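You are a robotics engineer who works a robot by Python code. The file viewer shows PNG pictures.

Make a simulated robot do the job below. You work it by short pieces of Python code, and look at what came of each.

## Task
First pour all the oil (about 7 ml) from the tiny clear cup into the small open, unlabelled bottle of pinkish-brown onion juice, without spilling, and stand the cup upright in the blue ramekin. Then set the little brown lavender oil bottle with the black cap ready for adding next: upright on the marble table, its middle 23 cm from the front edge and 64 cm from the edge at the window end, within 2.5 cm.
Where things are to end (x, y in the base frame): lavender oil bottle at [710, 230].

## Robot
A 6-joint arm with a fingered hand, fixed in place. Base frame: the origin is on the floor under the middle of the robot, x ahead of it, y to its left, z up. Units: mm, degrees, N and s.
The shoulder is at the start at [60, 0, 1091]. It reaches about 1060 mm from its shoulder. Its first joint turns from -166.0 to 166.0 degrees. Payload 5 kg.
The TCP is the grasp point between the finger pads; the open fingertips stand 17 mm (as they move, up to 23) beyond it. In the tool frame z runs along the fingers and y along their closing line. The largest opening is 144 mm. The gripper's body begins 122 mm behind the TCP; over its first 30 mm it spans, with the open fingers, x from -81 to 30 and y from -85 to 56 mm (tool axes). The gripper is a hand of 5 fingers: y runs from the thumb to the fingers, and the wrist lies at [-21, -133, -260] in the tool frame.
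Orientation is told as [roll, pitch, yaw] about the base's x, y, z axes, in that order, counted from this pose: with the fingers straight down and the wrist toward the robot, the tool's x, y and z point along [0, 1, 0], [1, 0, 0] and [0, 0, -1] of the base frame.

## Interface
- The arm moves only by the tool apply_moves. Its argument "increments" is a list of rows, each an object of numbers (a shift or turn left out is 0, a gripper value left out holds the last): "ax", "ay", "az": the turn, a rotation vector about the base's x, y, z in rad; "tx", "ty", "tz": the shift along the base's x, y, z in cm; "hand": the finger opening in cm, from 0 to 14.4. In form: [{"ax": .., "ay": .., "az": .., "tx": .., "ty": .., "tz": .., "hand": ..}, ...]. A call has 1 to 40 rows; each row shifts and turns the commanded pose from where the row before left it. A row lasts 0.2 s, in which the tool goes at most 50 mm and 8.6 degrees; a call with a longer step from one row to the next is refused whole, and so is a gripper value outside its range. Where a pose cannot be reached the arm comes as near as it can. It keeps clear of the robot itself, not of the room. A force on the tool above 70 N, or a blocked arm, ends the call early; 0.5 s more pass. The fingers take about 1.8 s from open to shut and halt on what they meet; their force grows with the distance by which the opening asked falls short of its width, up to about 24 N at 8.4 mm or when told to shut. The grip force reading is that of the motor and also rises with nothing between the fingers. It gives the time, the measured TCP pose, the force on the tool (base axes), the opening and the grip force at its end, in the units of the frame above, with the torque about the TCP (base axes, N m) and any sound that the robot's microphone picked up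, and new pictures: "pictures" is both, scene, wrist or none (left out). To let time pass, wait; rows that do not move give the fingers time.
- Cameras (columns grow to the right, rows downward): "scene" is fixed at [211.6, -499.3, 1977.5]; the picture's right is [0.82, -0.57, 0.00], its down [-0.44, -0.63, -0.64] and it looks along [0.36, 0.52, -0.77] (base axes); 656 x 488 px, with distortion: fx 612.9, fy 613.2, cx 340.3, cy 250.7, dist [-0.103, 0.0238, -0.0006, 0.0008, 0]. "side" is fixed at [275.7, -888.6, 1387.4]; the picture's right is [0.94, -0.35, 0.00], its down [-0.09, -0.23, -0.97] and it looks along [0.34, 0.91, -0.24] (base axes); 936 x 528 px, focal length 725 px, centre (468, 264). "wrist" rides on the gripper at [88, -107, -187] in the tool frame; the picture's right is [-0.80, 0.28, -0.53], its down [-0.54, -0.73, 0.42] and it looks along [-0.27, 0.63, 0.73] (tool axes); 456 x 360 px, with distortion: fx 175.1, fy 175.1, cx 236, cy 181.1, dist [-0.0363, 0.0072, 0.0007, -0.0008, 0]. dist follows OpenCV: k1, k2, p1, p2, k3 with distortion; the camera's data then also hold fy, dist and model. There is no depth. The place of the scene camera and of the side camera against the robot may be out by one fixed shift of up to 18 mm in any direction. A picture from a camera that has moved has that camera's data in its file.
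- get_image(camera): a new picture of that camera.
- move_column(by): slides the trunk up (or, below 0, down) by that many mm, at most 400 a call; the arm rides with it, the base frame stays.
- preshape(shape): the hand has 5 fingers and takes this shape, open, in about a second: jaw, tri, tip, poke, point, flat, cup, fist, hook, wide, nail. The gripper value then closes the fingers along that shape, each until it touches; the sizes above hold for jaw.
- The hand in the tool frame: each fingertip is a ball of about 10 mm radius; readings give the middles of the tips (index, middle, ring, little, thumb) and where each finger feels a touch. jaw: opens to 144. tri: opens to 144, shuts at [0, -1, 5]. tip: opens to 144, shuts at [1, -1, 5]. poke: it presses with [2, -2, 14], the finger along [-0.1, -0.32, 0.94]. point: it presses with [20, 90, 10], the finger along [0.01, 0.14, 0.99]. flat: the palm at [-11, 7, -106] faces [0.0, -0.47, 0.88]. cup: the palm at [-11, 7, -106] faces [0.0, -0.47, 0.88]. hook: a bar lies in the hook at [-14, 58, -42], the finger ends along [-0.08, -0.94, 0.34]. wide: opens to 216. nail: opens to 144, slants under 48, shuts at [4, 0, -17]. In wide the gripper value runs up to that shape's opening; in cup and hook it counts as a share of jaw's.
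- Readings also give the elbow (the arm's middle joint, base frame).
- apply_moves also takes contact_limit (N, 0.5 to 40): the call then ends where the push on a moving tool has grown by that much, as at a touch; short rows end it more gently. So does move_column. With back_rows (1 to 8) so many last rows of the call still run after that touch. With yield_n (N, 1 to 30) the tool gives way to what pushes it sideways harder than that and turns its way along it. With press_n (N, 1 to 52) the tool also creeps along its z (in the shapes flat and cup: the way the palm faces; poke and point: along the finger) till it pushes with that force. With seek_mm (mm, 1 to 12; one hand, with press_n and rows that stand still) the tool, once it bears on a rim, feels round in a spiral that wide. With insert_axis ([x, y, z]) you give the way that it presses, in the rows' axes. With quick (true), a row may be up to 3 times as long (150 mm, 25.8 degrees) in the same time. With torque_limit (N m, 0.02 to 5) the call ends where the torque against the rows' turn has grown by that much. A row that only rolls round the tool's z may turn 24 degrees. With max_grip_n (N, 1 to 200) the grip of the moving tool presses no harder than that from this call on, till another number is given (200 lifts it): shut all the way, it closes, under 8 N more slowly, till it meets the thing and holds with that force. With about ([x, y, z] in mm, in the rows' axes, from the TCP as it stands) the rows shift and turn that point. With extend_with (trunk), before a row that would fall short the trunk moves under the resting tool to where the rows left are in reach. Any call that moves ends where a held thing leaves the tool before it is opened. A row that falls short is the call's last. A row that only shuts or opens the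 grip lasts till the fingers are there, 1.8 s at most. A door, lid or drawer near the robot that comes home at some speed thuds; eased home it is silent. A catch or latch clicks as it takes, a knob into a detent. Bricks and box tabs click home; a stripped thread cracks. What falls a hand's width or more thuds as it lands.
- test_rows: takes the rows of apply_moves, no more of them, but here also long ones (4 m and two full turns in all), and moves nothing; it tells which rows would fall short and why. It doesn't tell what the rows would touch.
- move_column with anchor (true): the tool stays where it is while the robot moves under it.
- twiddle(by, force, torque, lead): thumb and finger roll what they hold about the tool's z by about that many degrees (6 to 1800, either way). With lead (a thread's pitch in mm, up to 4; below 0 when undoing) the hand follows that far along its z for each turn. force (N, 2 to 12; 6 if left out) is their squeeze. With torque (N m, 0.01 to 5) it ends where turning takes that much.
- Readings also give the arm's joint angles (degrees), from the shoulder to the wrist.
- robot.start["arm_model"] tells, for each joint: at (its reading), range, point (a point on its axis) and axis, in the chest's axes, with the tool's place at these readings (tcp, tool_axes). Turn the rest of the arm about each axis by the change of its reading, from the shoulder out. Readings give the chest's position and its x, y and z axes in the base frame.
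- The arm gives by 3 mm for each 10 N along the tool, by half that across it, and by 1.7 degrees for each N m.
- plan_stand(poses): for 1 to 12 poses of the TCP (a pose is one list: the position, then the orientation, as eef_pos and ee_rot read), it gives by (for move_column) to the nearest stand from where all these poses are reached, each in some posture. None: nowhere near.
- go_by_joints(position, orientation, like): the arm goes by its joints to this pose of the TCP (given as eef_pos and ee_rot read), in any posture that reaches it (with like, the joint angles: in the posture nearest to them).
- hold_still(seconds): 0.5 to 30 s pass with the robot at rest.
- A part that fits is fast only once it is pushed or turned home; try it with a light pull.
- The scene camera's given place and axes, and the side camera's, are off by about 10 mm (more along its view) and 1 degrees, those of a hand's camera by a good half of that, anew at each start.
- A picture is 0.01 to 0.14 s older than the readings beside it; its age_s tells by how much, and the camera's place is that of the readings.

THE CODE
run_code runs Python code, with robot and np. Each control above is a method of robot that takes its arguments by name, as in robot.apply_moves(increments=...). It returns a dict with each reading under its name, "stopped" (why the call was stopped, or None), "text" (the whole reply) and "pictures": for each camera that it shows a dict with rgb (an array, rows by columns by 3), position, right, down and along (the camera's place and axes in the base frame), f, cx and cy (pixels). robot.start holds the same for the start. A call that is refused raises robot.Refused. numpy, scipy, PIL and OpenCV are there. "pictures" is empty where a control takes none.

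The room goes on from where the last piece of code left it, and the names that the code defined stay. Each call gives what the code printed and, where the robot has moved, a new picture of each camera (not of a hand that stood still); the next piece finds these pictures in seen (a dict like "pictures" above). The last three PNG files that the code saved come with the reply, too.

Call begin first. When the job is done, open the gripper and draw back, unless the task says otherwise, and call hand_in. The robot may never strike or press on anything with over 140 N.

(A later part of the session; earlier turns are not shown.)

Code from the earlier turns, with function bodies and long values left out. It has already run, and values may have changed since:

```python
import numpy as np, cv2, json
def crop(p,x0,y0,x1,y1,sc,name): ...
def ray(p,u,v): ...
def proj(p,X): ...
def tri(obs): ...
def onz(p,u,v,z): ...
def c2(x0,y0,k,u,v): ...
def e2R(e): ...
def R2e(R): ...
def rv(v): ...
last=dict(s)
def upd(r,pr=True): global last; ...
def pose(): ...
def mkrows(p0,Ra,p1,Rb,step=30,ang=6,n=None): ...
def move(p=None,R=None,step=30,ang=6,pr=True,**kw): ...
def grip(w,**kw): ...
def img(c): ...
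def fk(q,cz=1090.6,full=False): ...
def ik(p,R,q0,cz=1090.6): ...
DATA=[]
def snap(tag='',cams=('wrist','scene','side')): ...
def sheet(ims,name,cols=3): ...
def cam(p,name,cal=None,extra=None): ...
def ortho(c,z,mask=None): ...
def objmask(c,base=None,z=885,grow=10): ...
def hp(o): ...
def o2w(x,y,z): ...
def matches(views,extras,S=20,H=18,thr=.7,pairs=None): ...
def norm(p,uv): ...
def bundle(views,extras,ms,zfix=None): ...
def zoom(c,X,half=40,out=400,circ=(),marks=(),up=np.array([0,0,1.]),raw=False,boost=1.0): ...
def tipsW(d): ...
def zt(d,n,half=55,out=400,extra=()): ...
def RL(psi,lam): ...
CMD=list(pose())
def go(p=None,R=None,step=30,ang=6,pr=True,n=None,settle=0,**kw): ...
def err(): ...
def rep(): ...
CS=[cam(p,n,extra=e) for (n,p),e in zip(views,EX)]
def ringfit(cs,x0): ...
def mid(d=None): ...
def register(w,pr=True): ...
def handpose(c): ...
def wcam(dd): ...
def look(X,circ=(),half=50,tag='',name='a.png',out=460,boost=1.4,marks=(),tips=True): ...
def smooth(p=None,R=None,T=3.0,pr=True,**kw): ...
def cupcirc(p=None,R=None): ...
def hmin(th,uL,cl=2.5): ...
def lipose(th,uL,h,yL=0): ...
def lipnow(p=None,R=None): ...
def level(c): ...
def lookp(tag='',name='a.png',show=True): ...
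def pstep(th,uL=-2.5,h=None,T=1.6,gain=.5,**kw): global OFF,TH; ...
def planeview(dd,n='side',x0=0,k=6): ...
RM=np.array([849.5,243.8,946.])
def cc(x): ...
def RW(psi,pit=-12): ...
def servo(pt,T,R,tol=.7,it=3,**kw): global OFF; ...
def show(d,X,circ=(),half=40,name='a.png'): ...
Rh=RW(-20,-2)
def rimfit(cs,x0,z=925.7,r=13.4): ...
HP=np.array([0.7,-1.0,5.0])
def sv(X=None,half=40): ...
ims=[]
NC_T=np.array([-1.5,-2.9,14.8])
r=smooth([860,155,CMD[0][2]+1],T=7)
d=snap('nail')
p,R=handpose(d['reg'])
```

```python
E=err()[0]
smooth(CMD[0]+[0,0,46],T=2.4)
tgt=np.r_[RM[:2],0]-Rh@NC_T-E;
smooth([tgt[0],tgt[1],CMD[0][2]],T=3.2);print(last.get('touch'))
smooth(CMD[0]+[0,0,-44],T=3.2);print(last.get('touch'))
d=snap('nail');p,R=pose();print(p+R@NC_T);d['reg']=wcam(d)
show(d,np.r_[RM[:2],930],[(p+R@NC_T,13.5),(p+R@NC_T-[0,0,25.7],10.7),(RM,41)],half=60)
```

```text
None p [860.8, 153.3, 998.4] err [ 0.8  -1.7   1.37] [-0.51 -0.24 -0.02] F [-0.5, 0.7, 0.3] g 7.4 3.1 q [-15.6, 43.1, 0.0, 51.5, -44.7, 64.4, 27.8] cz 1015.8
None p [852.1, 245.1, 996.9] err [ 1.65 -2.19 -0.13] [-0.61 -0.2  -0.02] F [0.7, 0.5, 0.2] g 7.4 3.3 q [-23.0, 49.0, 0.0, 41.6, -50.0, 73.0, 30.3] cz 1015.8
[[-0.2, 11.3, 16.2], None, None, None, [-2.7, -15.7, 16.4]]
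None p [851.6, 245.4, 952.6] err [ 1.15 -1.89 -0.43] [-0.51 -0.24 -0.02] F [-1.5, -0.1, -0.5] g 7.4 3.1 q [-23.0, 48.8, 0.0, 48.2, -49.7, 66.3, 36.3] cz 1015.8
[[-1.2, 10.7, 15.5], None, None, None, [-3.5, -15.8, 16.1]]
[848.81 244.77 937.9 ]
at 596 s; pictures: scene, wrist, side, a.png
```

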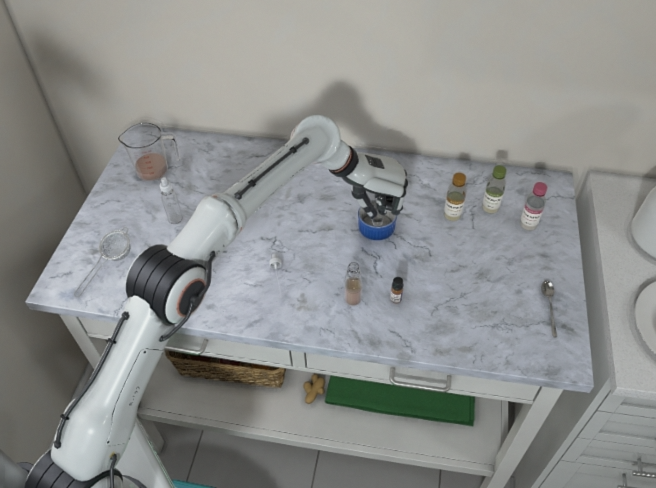

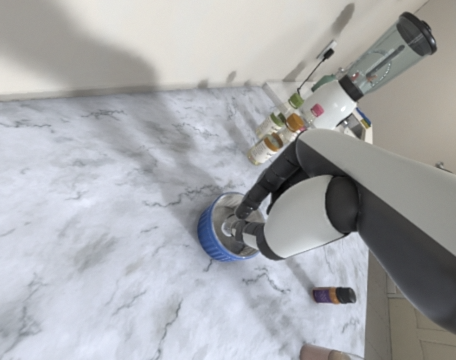

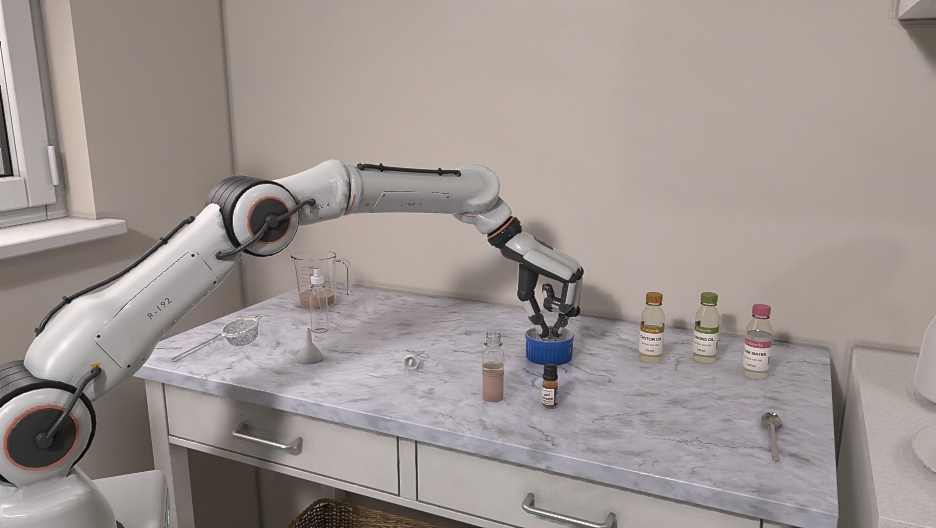

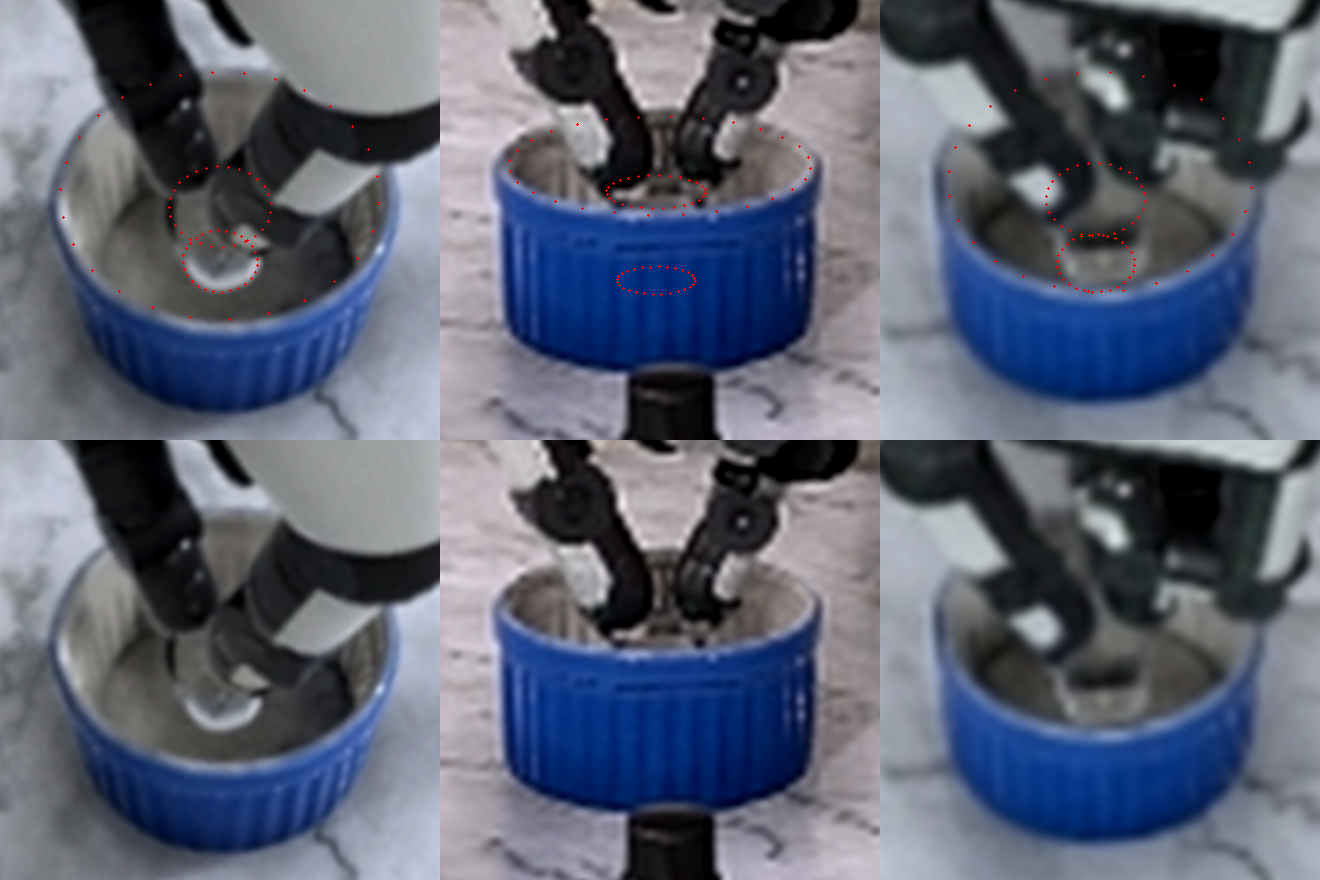

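```python
for k in range(13):
    r=go(CMD[0]+[0,0,-.8],settle=5,pr=False);print(r['stopped'],r['eef_pos'],r['mean force'],r.get('touch'))
    if r['stopped'] or r['mean force'][2]>.7: break
```

```text
None [852.0, 245.7, 952.5] [-0.08, 0.19, 0.05] [[-1.2, 11.3, 16.1], None, None, None, [-4.6, -16.0, 16.4]]
None [851.5, 245.8, 951.5] [0.1, -0.28, -0.27] [[-0.7, 11.1, 16.6], None, None, None, [-3.6, -16.2, 16.7]]
None [852.7, 245.4, 951.5] [0.17, 0.05, 0.01] [[-1.9, 11.3, 16.3], None, None, None, [-3.7, -16.5, 17.1]]
None [852.0, 244.7, 950.0] [-0.14, -0.09, 0.82] [[-0.3, 8.7, 15.1], None, None, None, [-0.8, -15.5, 14.8]]
at 602 s; pictures: scene, wrist, side
```

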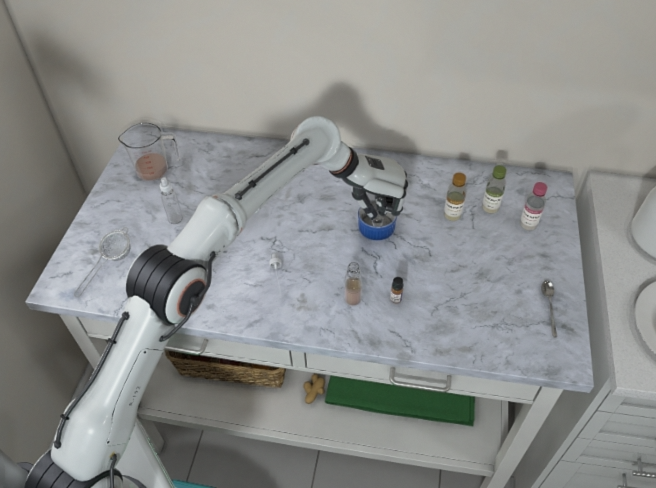

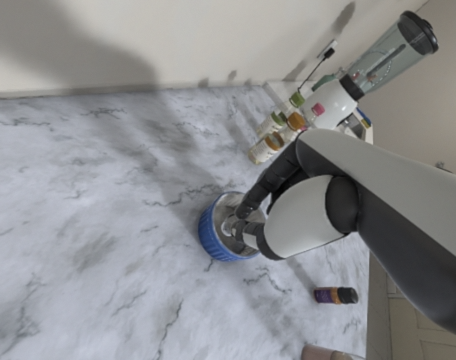

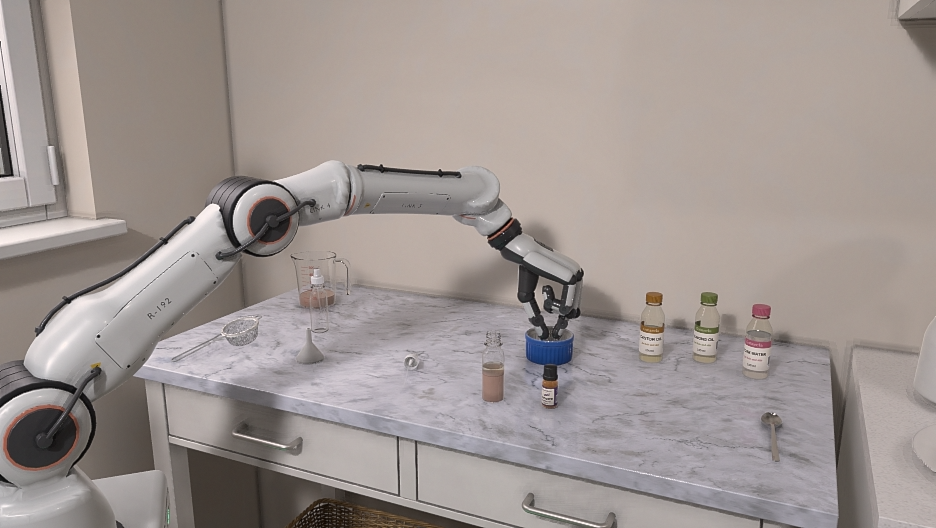

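```python
r=go(CMD[0]+[0,0,1.0],settle=3,pr=False);print(r['eef_pos'],r['mean force'],r.get('touch'))
r=upd(robot.apply_moves(increments=[dict(hand=1.3),{},{},{}]));print(r['mean force'],r.get('touch'))
r=go(CMD[0]+[0,0,7],step=1.5,settle=2);print(r.get('touch'))
d=snap('rel');d['reg']=wcam(d)
CB=np.array([849,244.5,908.])
show(d,np.r_[RM[:2],930],[(CB+[0,0,25.7],13.5),(CB,10.7)],half=55)
```

```text
[851.9, 245.9, 951.0] [-0.37, 0.13, -0.17] [[-1.0, 10.1, 15.9], None, None, None, [-4.1, -15.9, 15.8]]
{'stopped': None, 'clock': 603.9, 'eef_pos': [851.9, 245.9, 951.1], 'ee_rot': [-0.4, -2.4, -20.0], 'contact_force': [-0.5, 0.3, 0.8], 'grip_width': 12.8, 'grasp_force': 0.0, 'joint angles': [-23.0, 48.8, 0.0, 48.4, -49.7, 66.1, 36.6]}
[0.03, 0.1, -0.09] None
None p [852.2, 244.6, 957.8] err [ 1.75 -2.69 -0.03] [-0.51 -0.24 -0.02] F [-0.3, 0.5, 0.2] g 12.8 0.1 q [-23.0, 48.8, 0.0, 47.4, -49.7, 67.1, 35.6] cz 1015.8
None
at 606 s; pictures: scene, wrist, side, a.png
```

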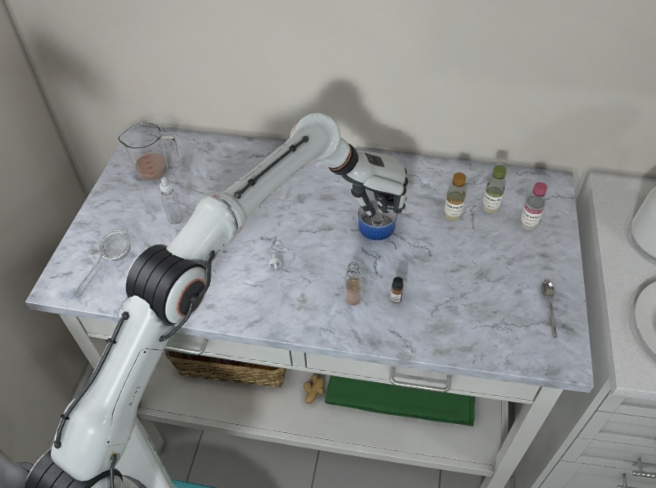

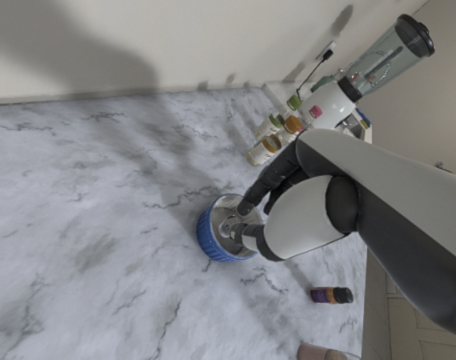

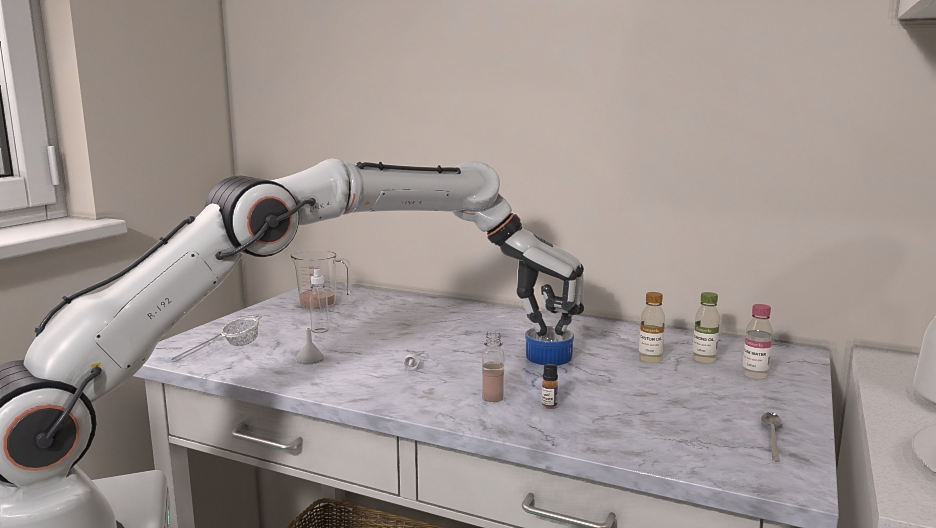

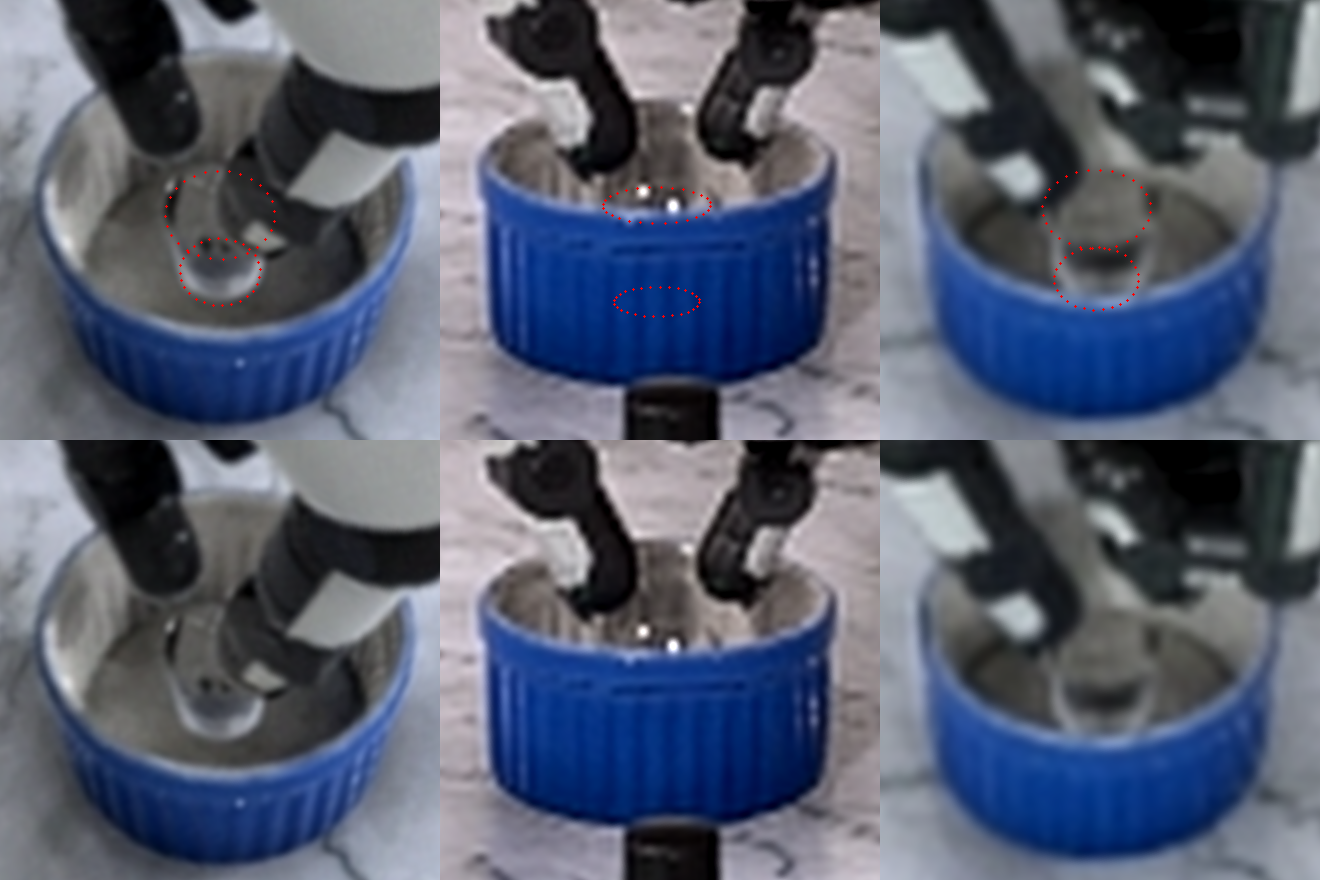

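```python
go(CMD[0]+[0,0,25],step=5,pr=False)
go(CMD[0]+[0,0,80],step=16,pr=False)
Rl=RW(20,-2)
go([790,40,1070],RW(10,-2),step=25,settle=1)
upd(robot.apply_moves(increments=[dict(hand=4.6),{}]))
go([770,20,1050],Rl,settle=2)
d=snap('lav');d['reg']=register(d['wrist'])[0]
LAV=np.array([757.8,57.3,900])
cs=[d['reg'],cam(d['side'],'side'),CS[17],CS[18],CS[3],CS[9]]
sheet([zoom(c,LAV+[0,0,35],45,440,circ=[(LAV+[0,0,66],10),(LAV+[0,0,46],11.5),(LAV,12.5)],boost=1.2) for c in cs],'a.png')
sc=cam(DATA[-1]['scene'],'scene')
S0=cam([x for x in DATA if x['tag']=='prof'][0]['side'],'side')
print(onz(sc,27,302,900),onz(sc,133,123,900),onz(sc,593,385,900),onz(S0,116,358,900))
```

```text
None p [791.0, 38.2, 1071.6] err [ 1.  -1.8  1.6] [-0.29 -0.66 -0.02] F [0.7, -0.1, -1.0] g 12.6 0.1 q [0.8, 23.6, 0.0, 71.7, -4.9, 53.5, -29.1] cz 1015.8
{'stopped': None, 'clock': 612.3, 'eef_pos': [791.0, 38.3, 1071.6], 'ee_rot': [-0.3, -2.5, 9.8], 'contact_force': [0.3, -0.4, -0.7], 'grip_width': 45.3, 'grasp_force': 0.1, 'joint angles': [0.7, 23.7, 0.0, 71.5, -5.2, 53.7, -28.9]}
None p [770.1, 17.0, 1050.6] err [ 0.1 -3.   0.6] [ 0.3  -0.53  0.1 ] F [0.1, -0.2, -0.3] g 45.4 0.1 q [5.2, 22.5, 0.0, 76.1, 7.5, 54.5, -49.9] cz 1015.3
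reg 416 0.22 [-0.28 -0.4  -0.12  0.14  0.01  0.08]
[ 98.91 510.67 900.  ] [535.2  951.42 900.  ] [ 941.22 -329.72  900.  ] [ 97.52 515.82 900.  ]
at 614 s; pictures: scene, wrist, side, a.png
```

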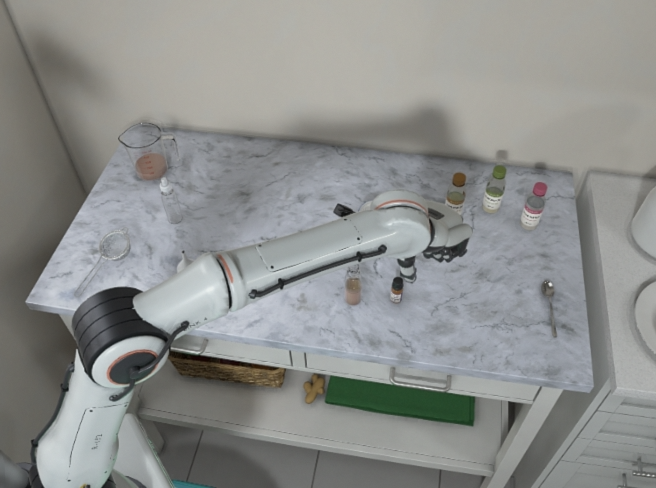

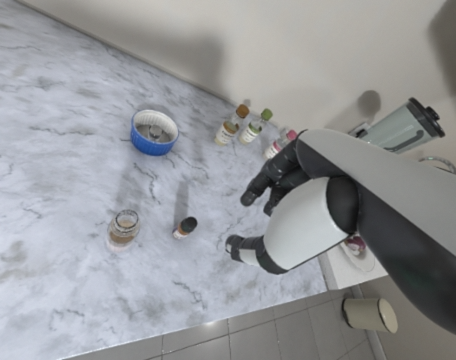

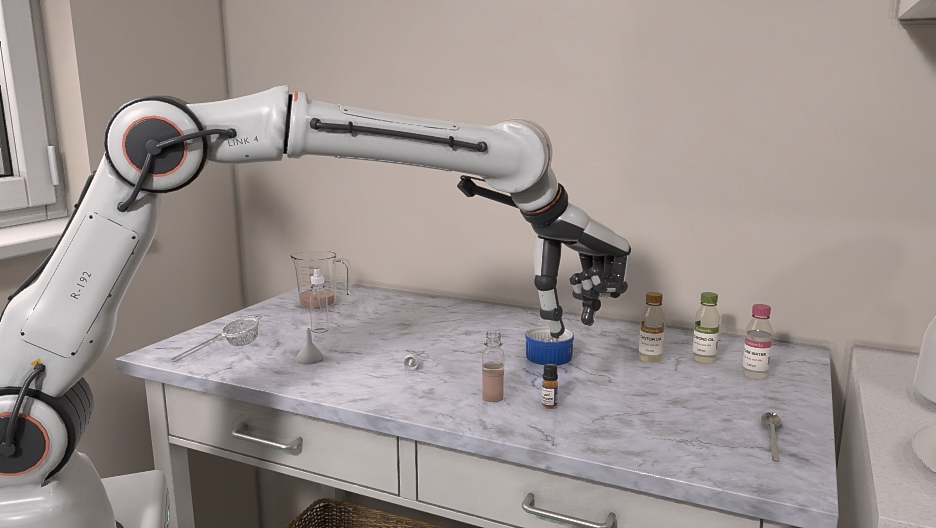

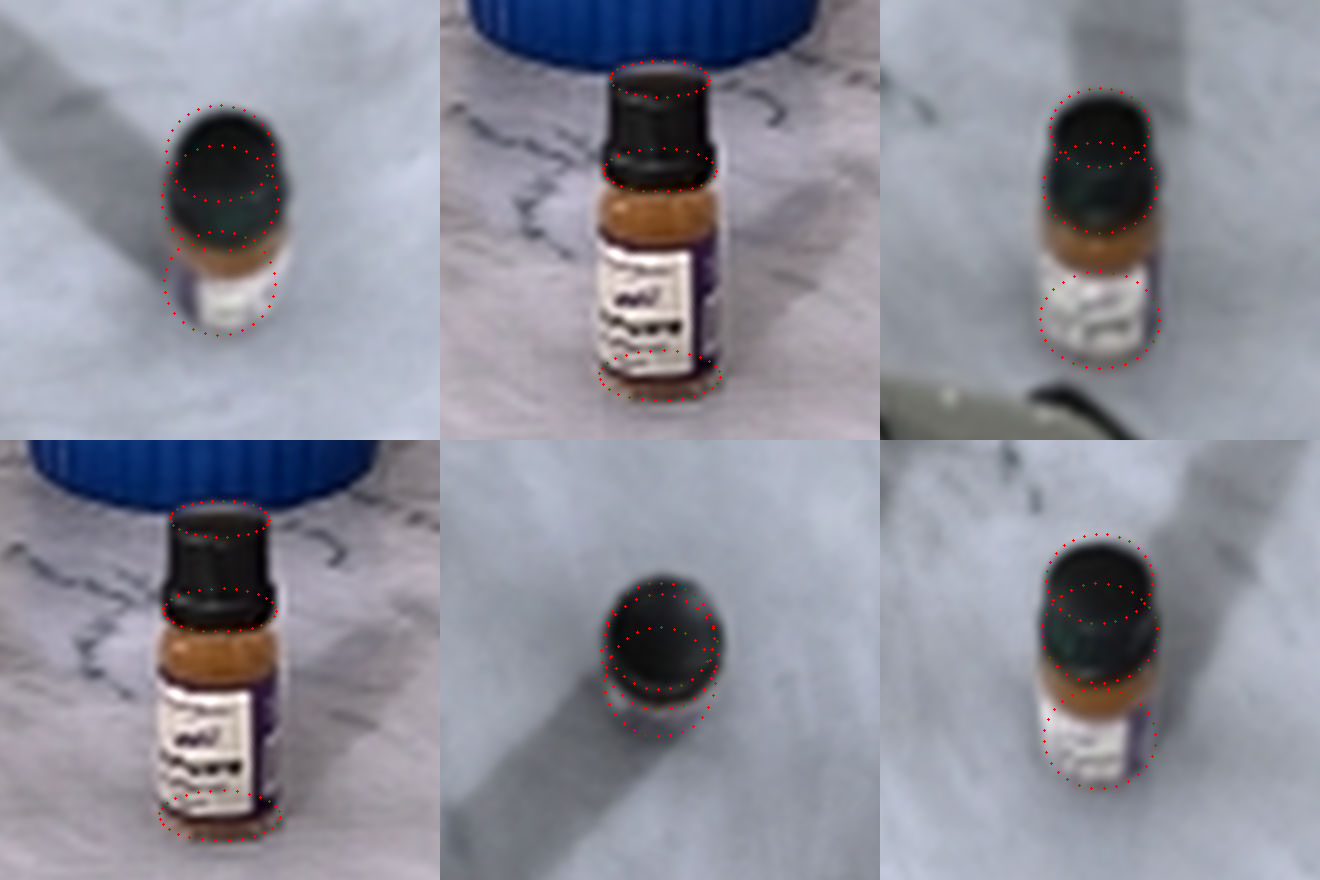

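```python
LAV=np.array([757.6,56.7,900]);OFF=np.array([-.8,2.2,0.])
go(LAV+[0,0,120]-Rl@HP+OFF,Rl,step=12,pr=False)
d=servo(LAV+[0,0,88],HP,Rl,it=1)
show(d,LAV+[0,0,60],[(LAV+[0,0,65],10),(LAV,12.5)],half=70)
```

```text
servo err [2.42 0.21 1.12] read [ 2.23 -0.11  1.06] None [0.52, 0.55, -0.57]
at 617 s; pictures: scene, wrist, side, a.png
```

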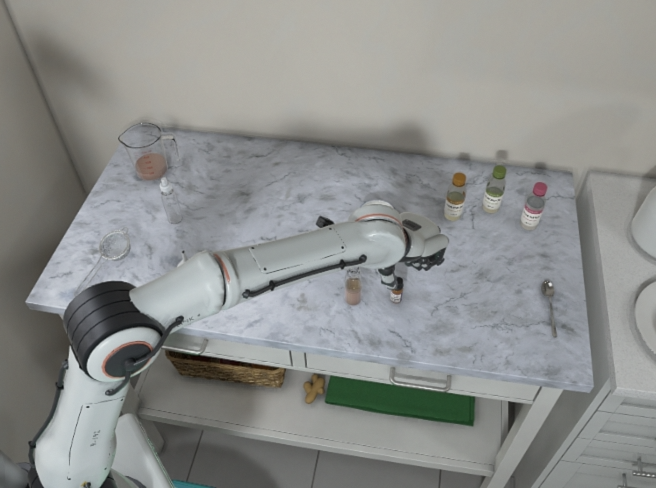

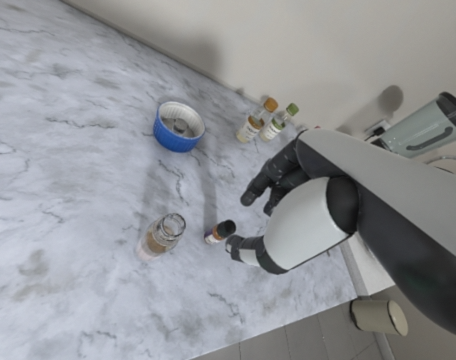

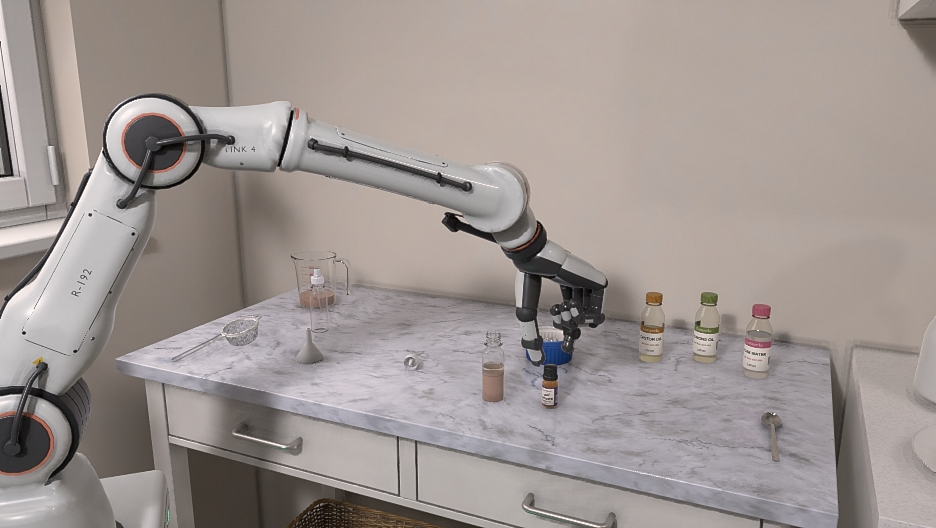

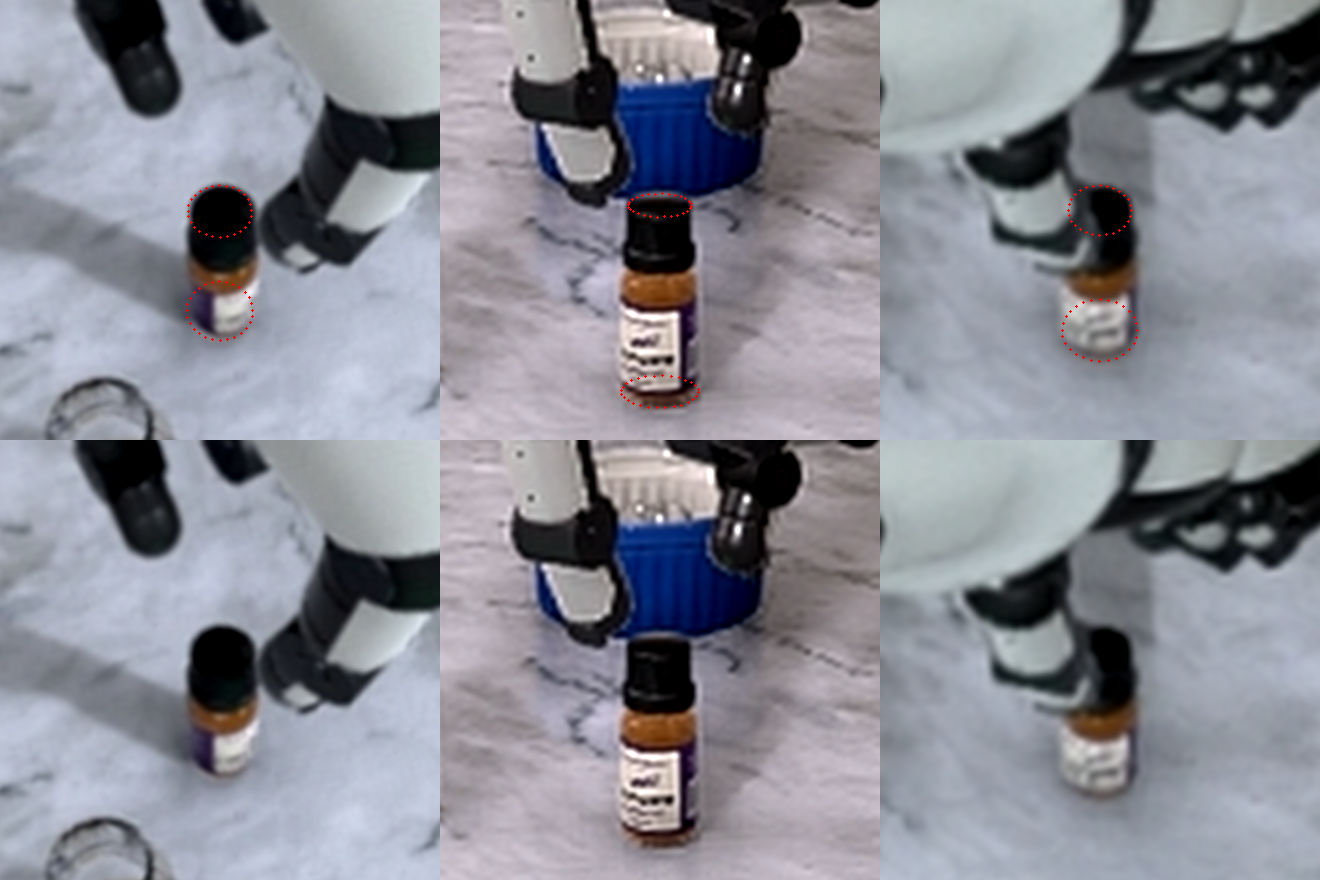

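```python
LAV=np.array([757.4,56.2,900])
d=servo(LAV+[0,0,56],HP,Rl,tol=.8,it=3,contact_limit=3)
upd(robot.apply_moves(increments=[dict(hand=3.0),{},{}],max_grip_n=5))
r=upd(robot.apply_moves(increments=[dict(hand=0),{},{},{}],max_grip_n=5));print(r.get('touch'),r['mean force'])
pL,RLg=pose()
r=smooth(CMD[0]+[0,0,8],T=1.6);print(r.get('touch'))
d=snap('lavup');d['reg']=register(d['wrist'])[0]
show(d,LAV+[0,0,45],[(LAV+[0,0,73],10),(LAV+[0,0,8],12.5)],half=60)
```

```text
servo err [-0.81  0.16 -1.42] read [-1.47  0.19 -2.24] None [0.13, 0.02, -0.21]
servo err [-0.36 -0.26 -0.43] read [-0.27 -0.21 -1.34] None [0.42, 0.03, 0.14]
{'stopped': None, 'clock': 622.6, 'eef_pos': [758.1, 55.6, 959.7], 'ee_rot': [0.0, -2.6, 20.1], 'contact_force': [-0.2, 0.2, 0.0], 'grip_width': 29.1, 'grasp_force': 0.1, 'joint angles': [1.5, 22.4, 0.0, 88.9, 14.9, 39.0, -48.1]}
{'stopped': None, 'clock': 624.3, 'eef_pos': [758.0, 55.5, 960.0], 'ee_rot': [0.0, -2.6, 20.1], 'contact_force': [-0.4, -0.2, 0.4], 'grip_width': 20.0, 'grasp_force': 5.1, 'joint angles': [1.5, 22.4, 0.0, 88.9, 14.9, 39.0, -48.1]}
[[1.0, 13.9, 7.0], None, None, None, [1.7, -10.7, 8.1]] [-0.17, 0.03, 0.58]
None p [756.9, 56.2, 969.5] err [ 0.41 -1.56  0.25] [-0.15 -0.16 -0.01] F [0.1, 0.1, -0.8] g 19.9 4.8 q [1.3, 22.1, 0.0, 87.9, 12.7, 40.6, -46.8] cz 1015.3
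[[1.6, 12.6, 8.3], None, None, None, [2.0, -11.1, 8.1]]
reg 339 0.18 [ 0.33  0.12  0.26 -0.04  0.02  0.03]
at 627 s; pictures: scene, wrist, side, a.png
```

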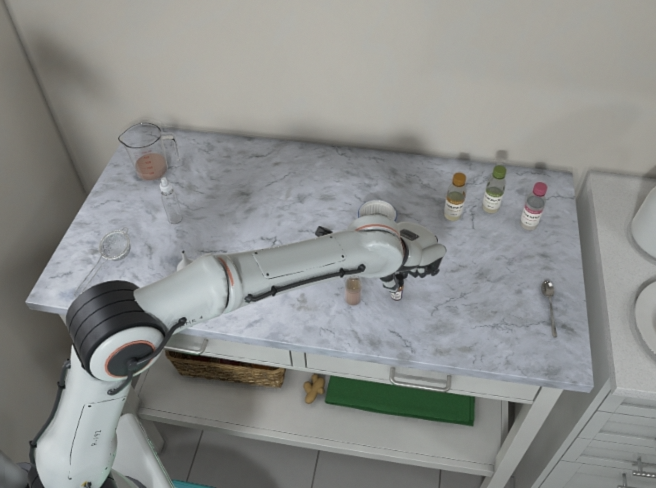

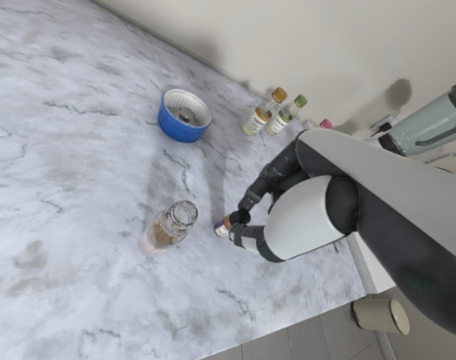

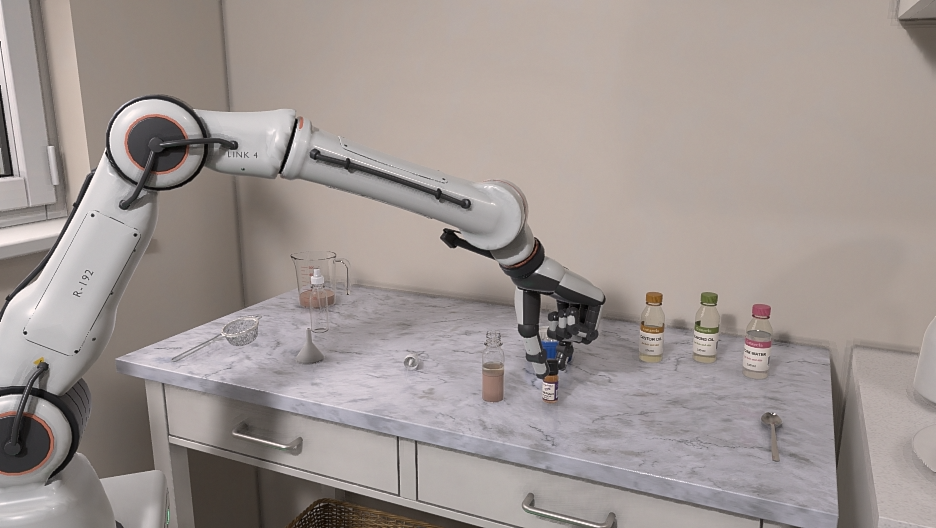

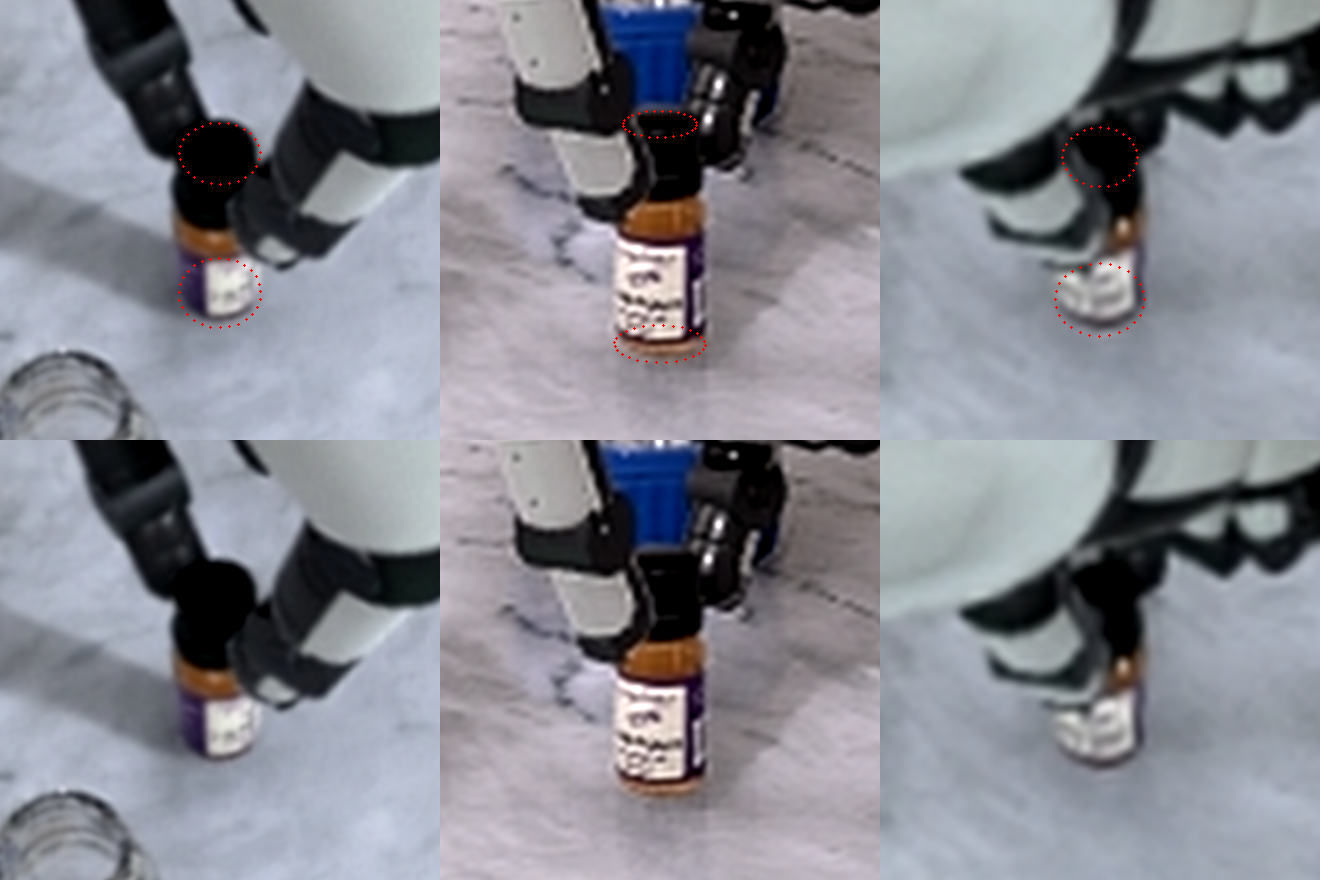

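```python
LB_T=RLg.T@(LAV-pL);print(LB_T)
GOAL=np.array([711.,228.5,900])
smooth(CMD[0]+[12,0,40],T=2.2)
smooth([788,165,CMD[0][2]],T=3.2)
E=err()[0];t=GOAL-Rl@LB_T-E
smooth([t[0],t[1],CMD[0][2]],T=3.2);print(last.get('touch'))
smooth(t+[0,0,7],T=2.6);print(last.get('touch'))
d=snap('lavg');d['reg']=register(d['wrist'])[0];p,R=handpose(d['reg']);b=p+R@LB_T;print(b)
show(d,GOAL+[0,0,40],[(b+[0,0,65],10),(b,12.5)],half=60)
```

```text
[ 0.86 -3.04 59.92]
None p [770.1, 55.9, 1009.3] err [ 1.61 -1.86  0.05] [-0.15 -0.16 -0.01] F [-0.8, -1.2, -1.2] g 21.1 5.2 q [1.2, 22.9, 0.0, 81.1, 7.9, 47.1, -44.8] cz 1015.3
None p [790.0, 164.3, 1006.9] err [ 2.   -0.7  -2.35] [ 0.01 -0.32 -0.  ] F [0.1, 0.2, -1.4] g 21.1 4.4 q [-8.9, 27.4, 0.0, 74.7, -1.0, 45.9, -29.1] cz 1015.3
None p [713.9, 227.7, 1008.3] err [ 3.71 -1.01 -0.95] [ 0.08 -0.5   0.1 ] F [0.8, -0.3, -0.9] g 21.1 5.0 q [-16.8, 17.2, 0.0, 89.2, -6.7, 39.8, -15.6] cz 1016.1
[[0.5, 12.3, 8.4], None, None, None, [2.2, -10.6, 8.5]]
None p [710.7, 228.7, 969.6] err [ 0.51 -0.01  0.26] [ 0.08 -0.5   0.1 ] F [-0.6, 0.3, -0.6] g 19.8 4.8 q [-16.8, 18.6, 0.0, 92.9, -4.5, 33.8, -14.7] cz 1016.1
[[0.4, 13.7, 6.7], None, None, None, [2.3, -11.4, 7.7]]
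reg 475 0.19 [-0.41 -0.91  0.3  -0.09  0.08  0.07]
[711.78 228.11 909.64]
at 640 s; pictures: scene, wrist, side, a.png
```

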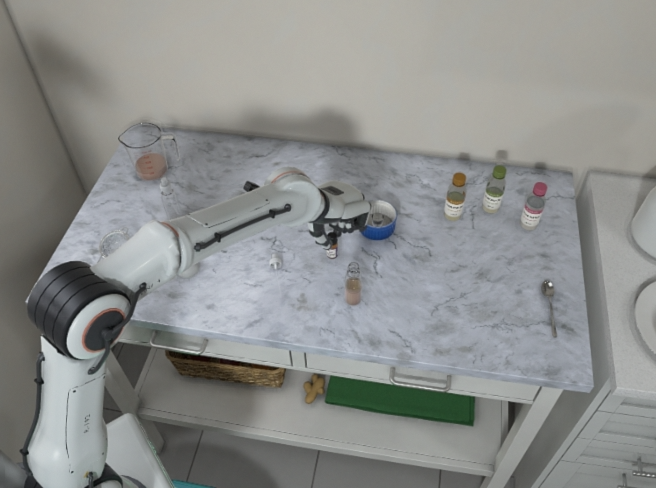

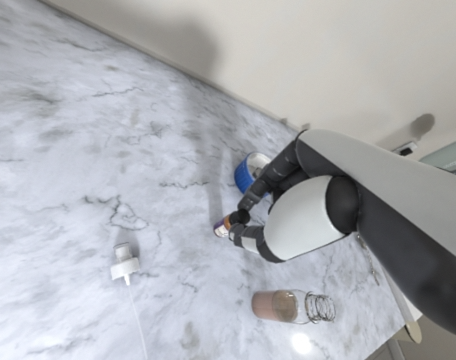

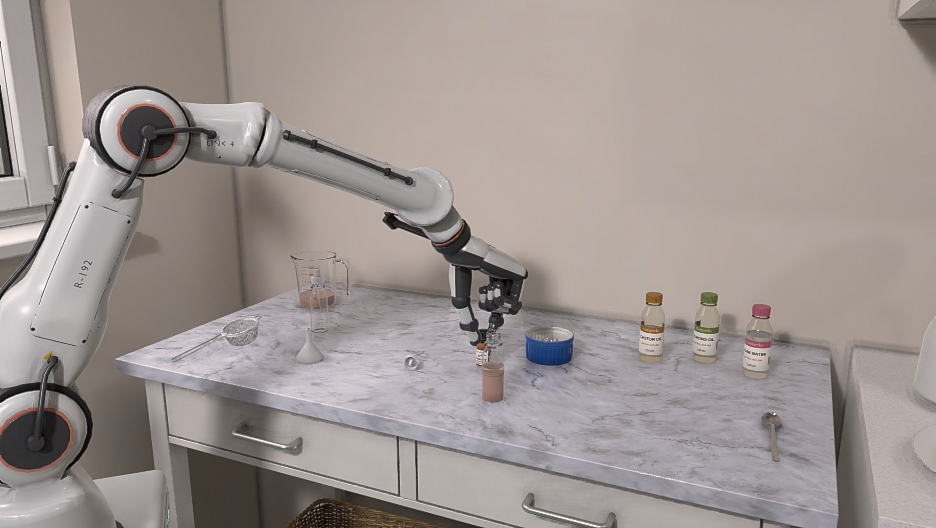

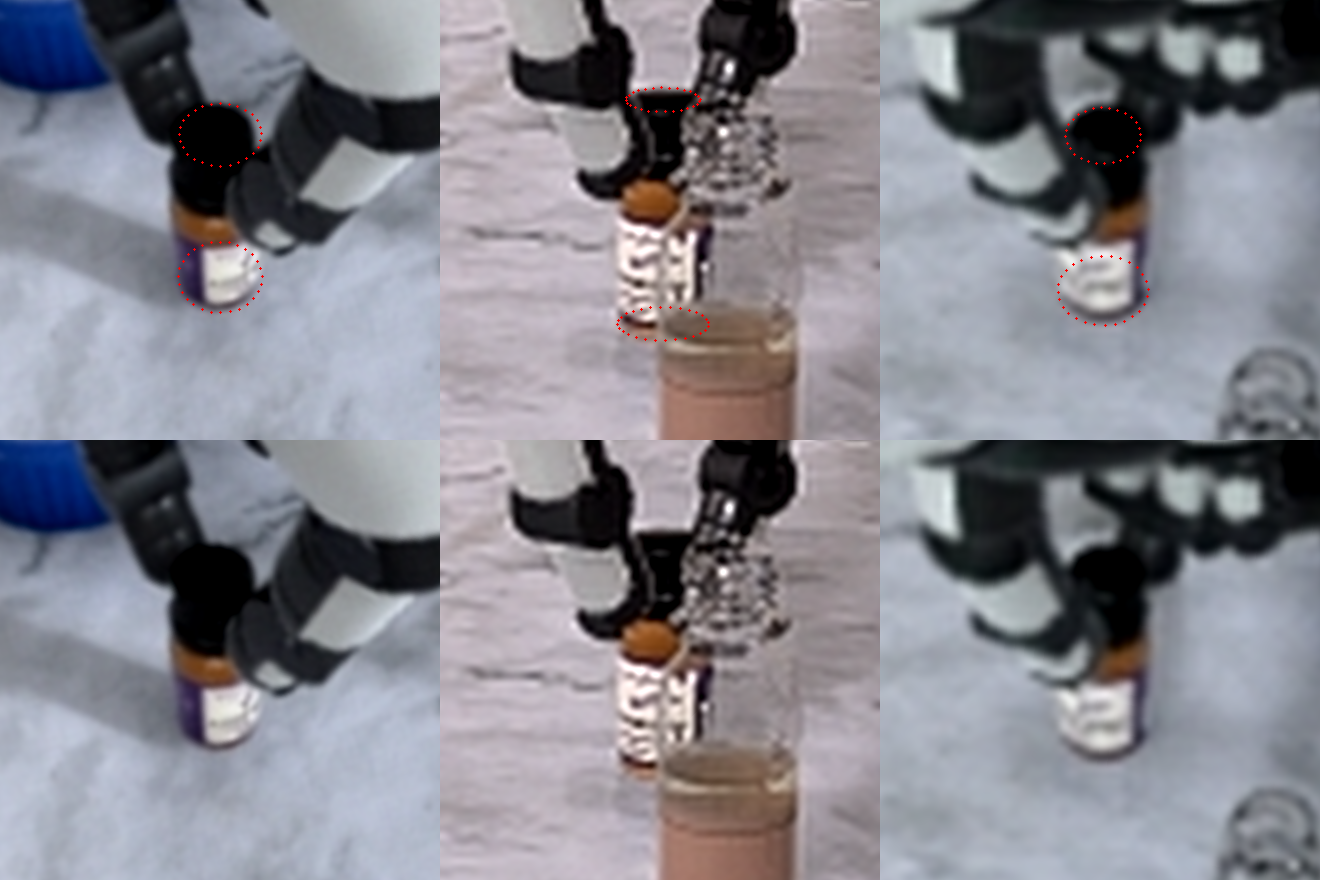

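```python
go(CMD[0]+[0,0,-6],step=2,settle=1,pr=False)
for k in range(10):
    r=go(CMD[0]+[0,0,-.8],settle=5,pr=False);print(r['stopped'],r['eef_pos'],r['mean force'])
    if r['stopped'] or r['mean force'][2]>.5: break
if r['mean force'][2]>.5:
    r=upd(robot.apply_moves(increments=[dict(hand=3.0),{},{},dict(hand=4.6),{},{}]));print(r.get('touch'))
d=snap('lavd');d['reg']=register(d['wrist'])[0];b=np.array([711.8,228.3,900])
show(d,GOAL+[0,0,40],[(b+[0,0,65],10),(b,12.5)],half=60)
```

```text
None [711.5, 227.8, 961.5] [0.11, -0.32, -0.65]
None [711.5, 227.8, 961.5] [0.05, -0.14, -0.42]
None [710.2, 228.0, 962.6] [-0.04, 0.07, -0.39]
None [712.7, 228.3, 960.6] [-0.12, -0.11, 1.45]
{'stopped': None, 'clock': 648.3, 'eef_pos': [712.7, 228.4, 960.1], 'ee_rot': [-0.2, -2.4, 19.9], 'contact_force': [0.6, -0.4, -0.1], 'grip_width': 47.7, 'grasp_force': 0.0, 'joint angles': [-16.8, 19.0, 0.0, 93.7, -4.1, 32.4, -14.4]}
None
reg 456 0.19 [ 0.24 -0.68  1.22 -0.03 -0.02  0.11]
at 649 s; pictures: scene, wrist, side, a.png
```

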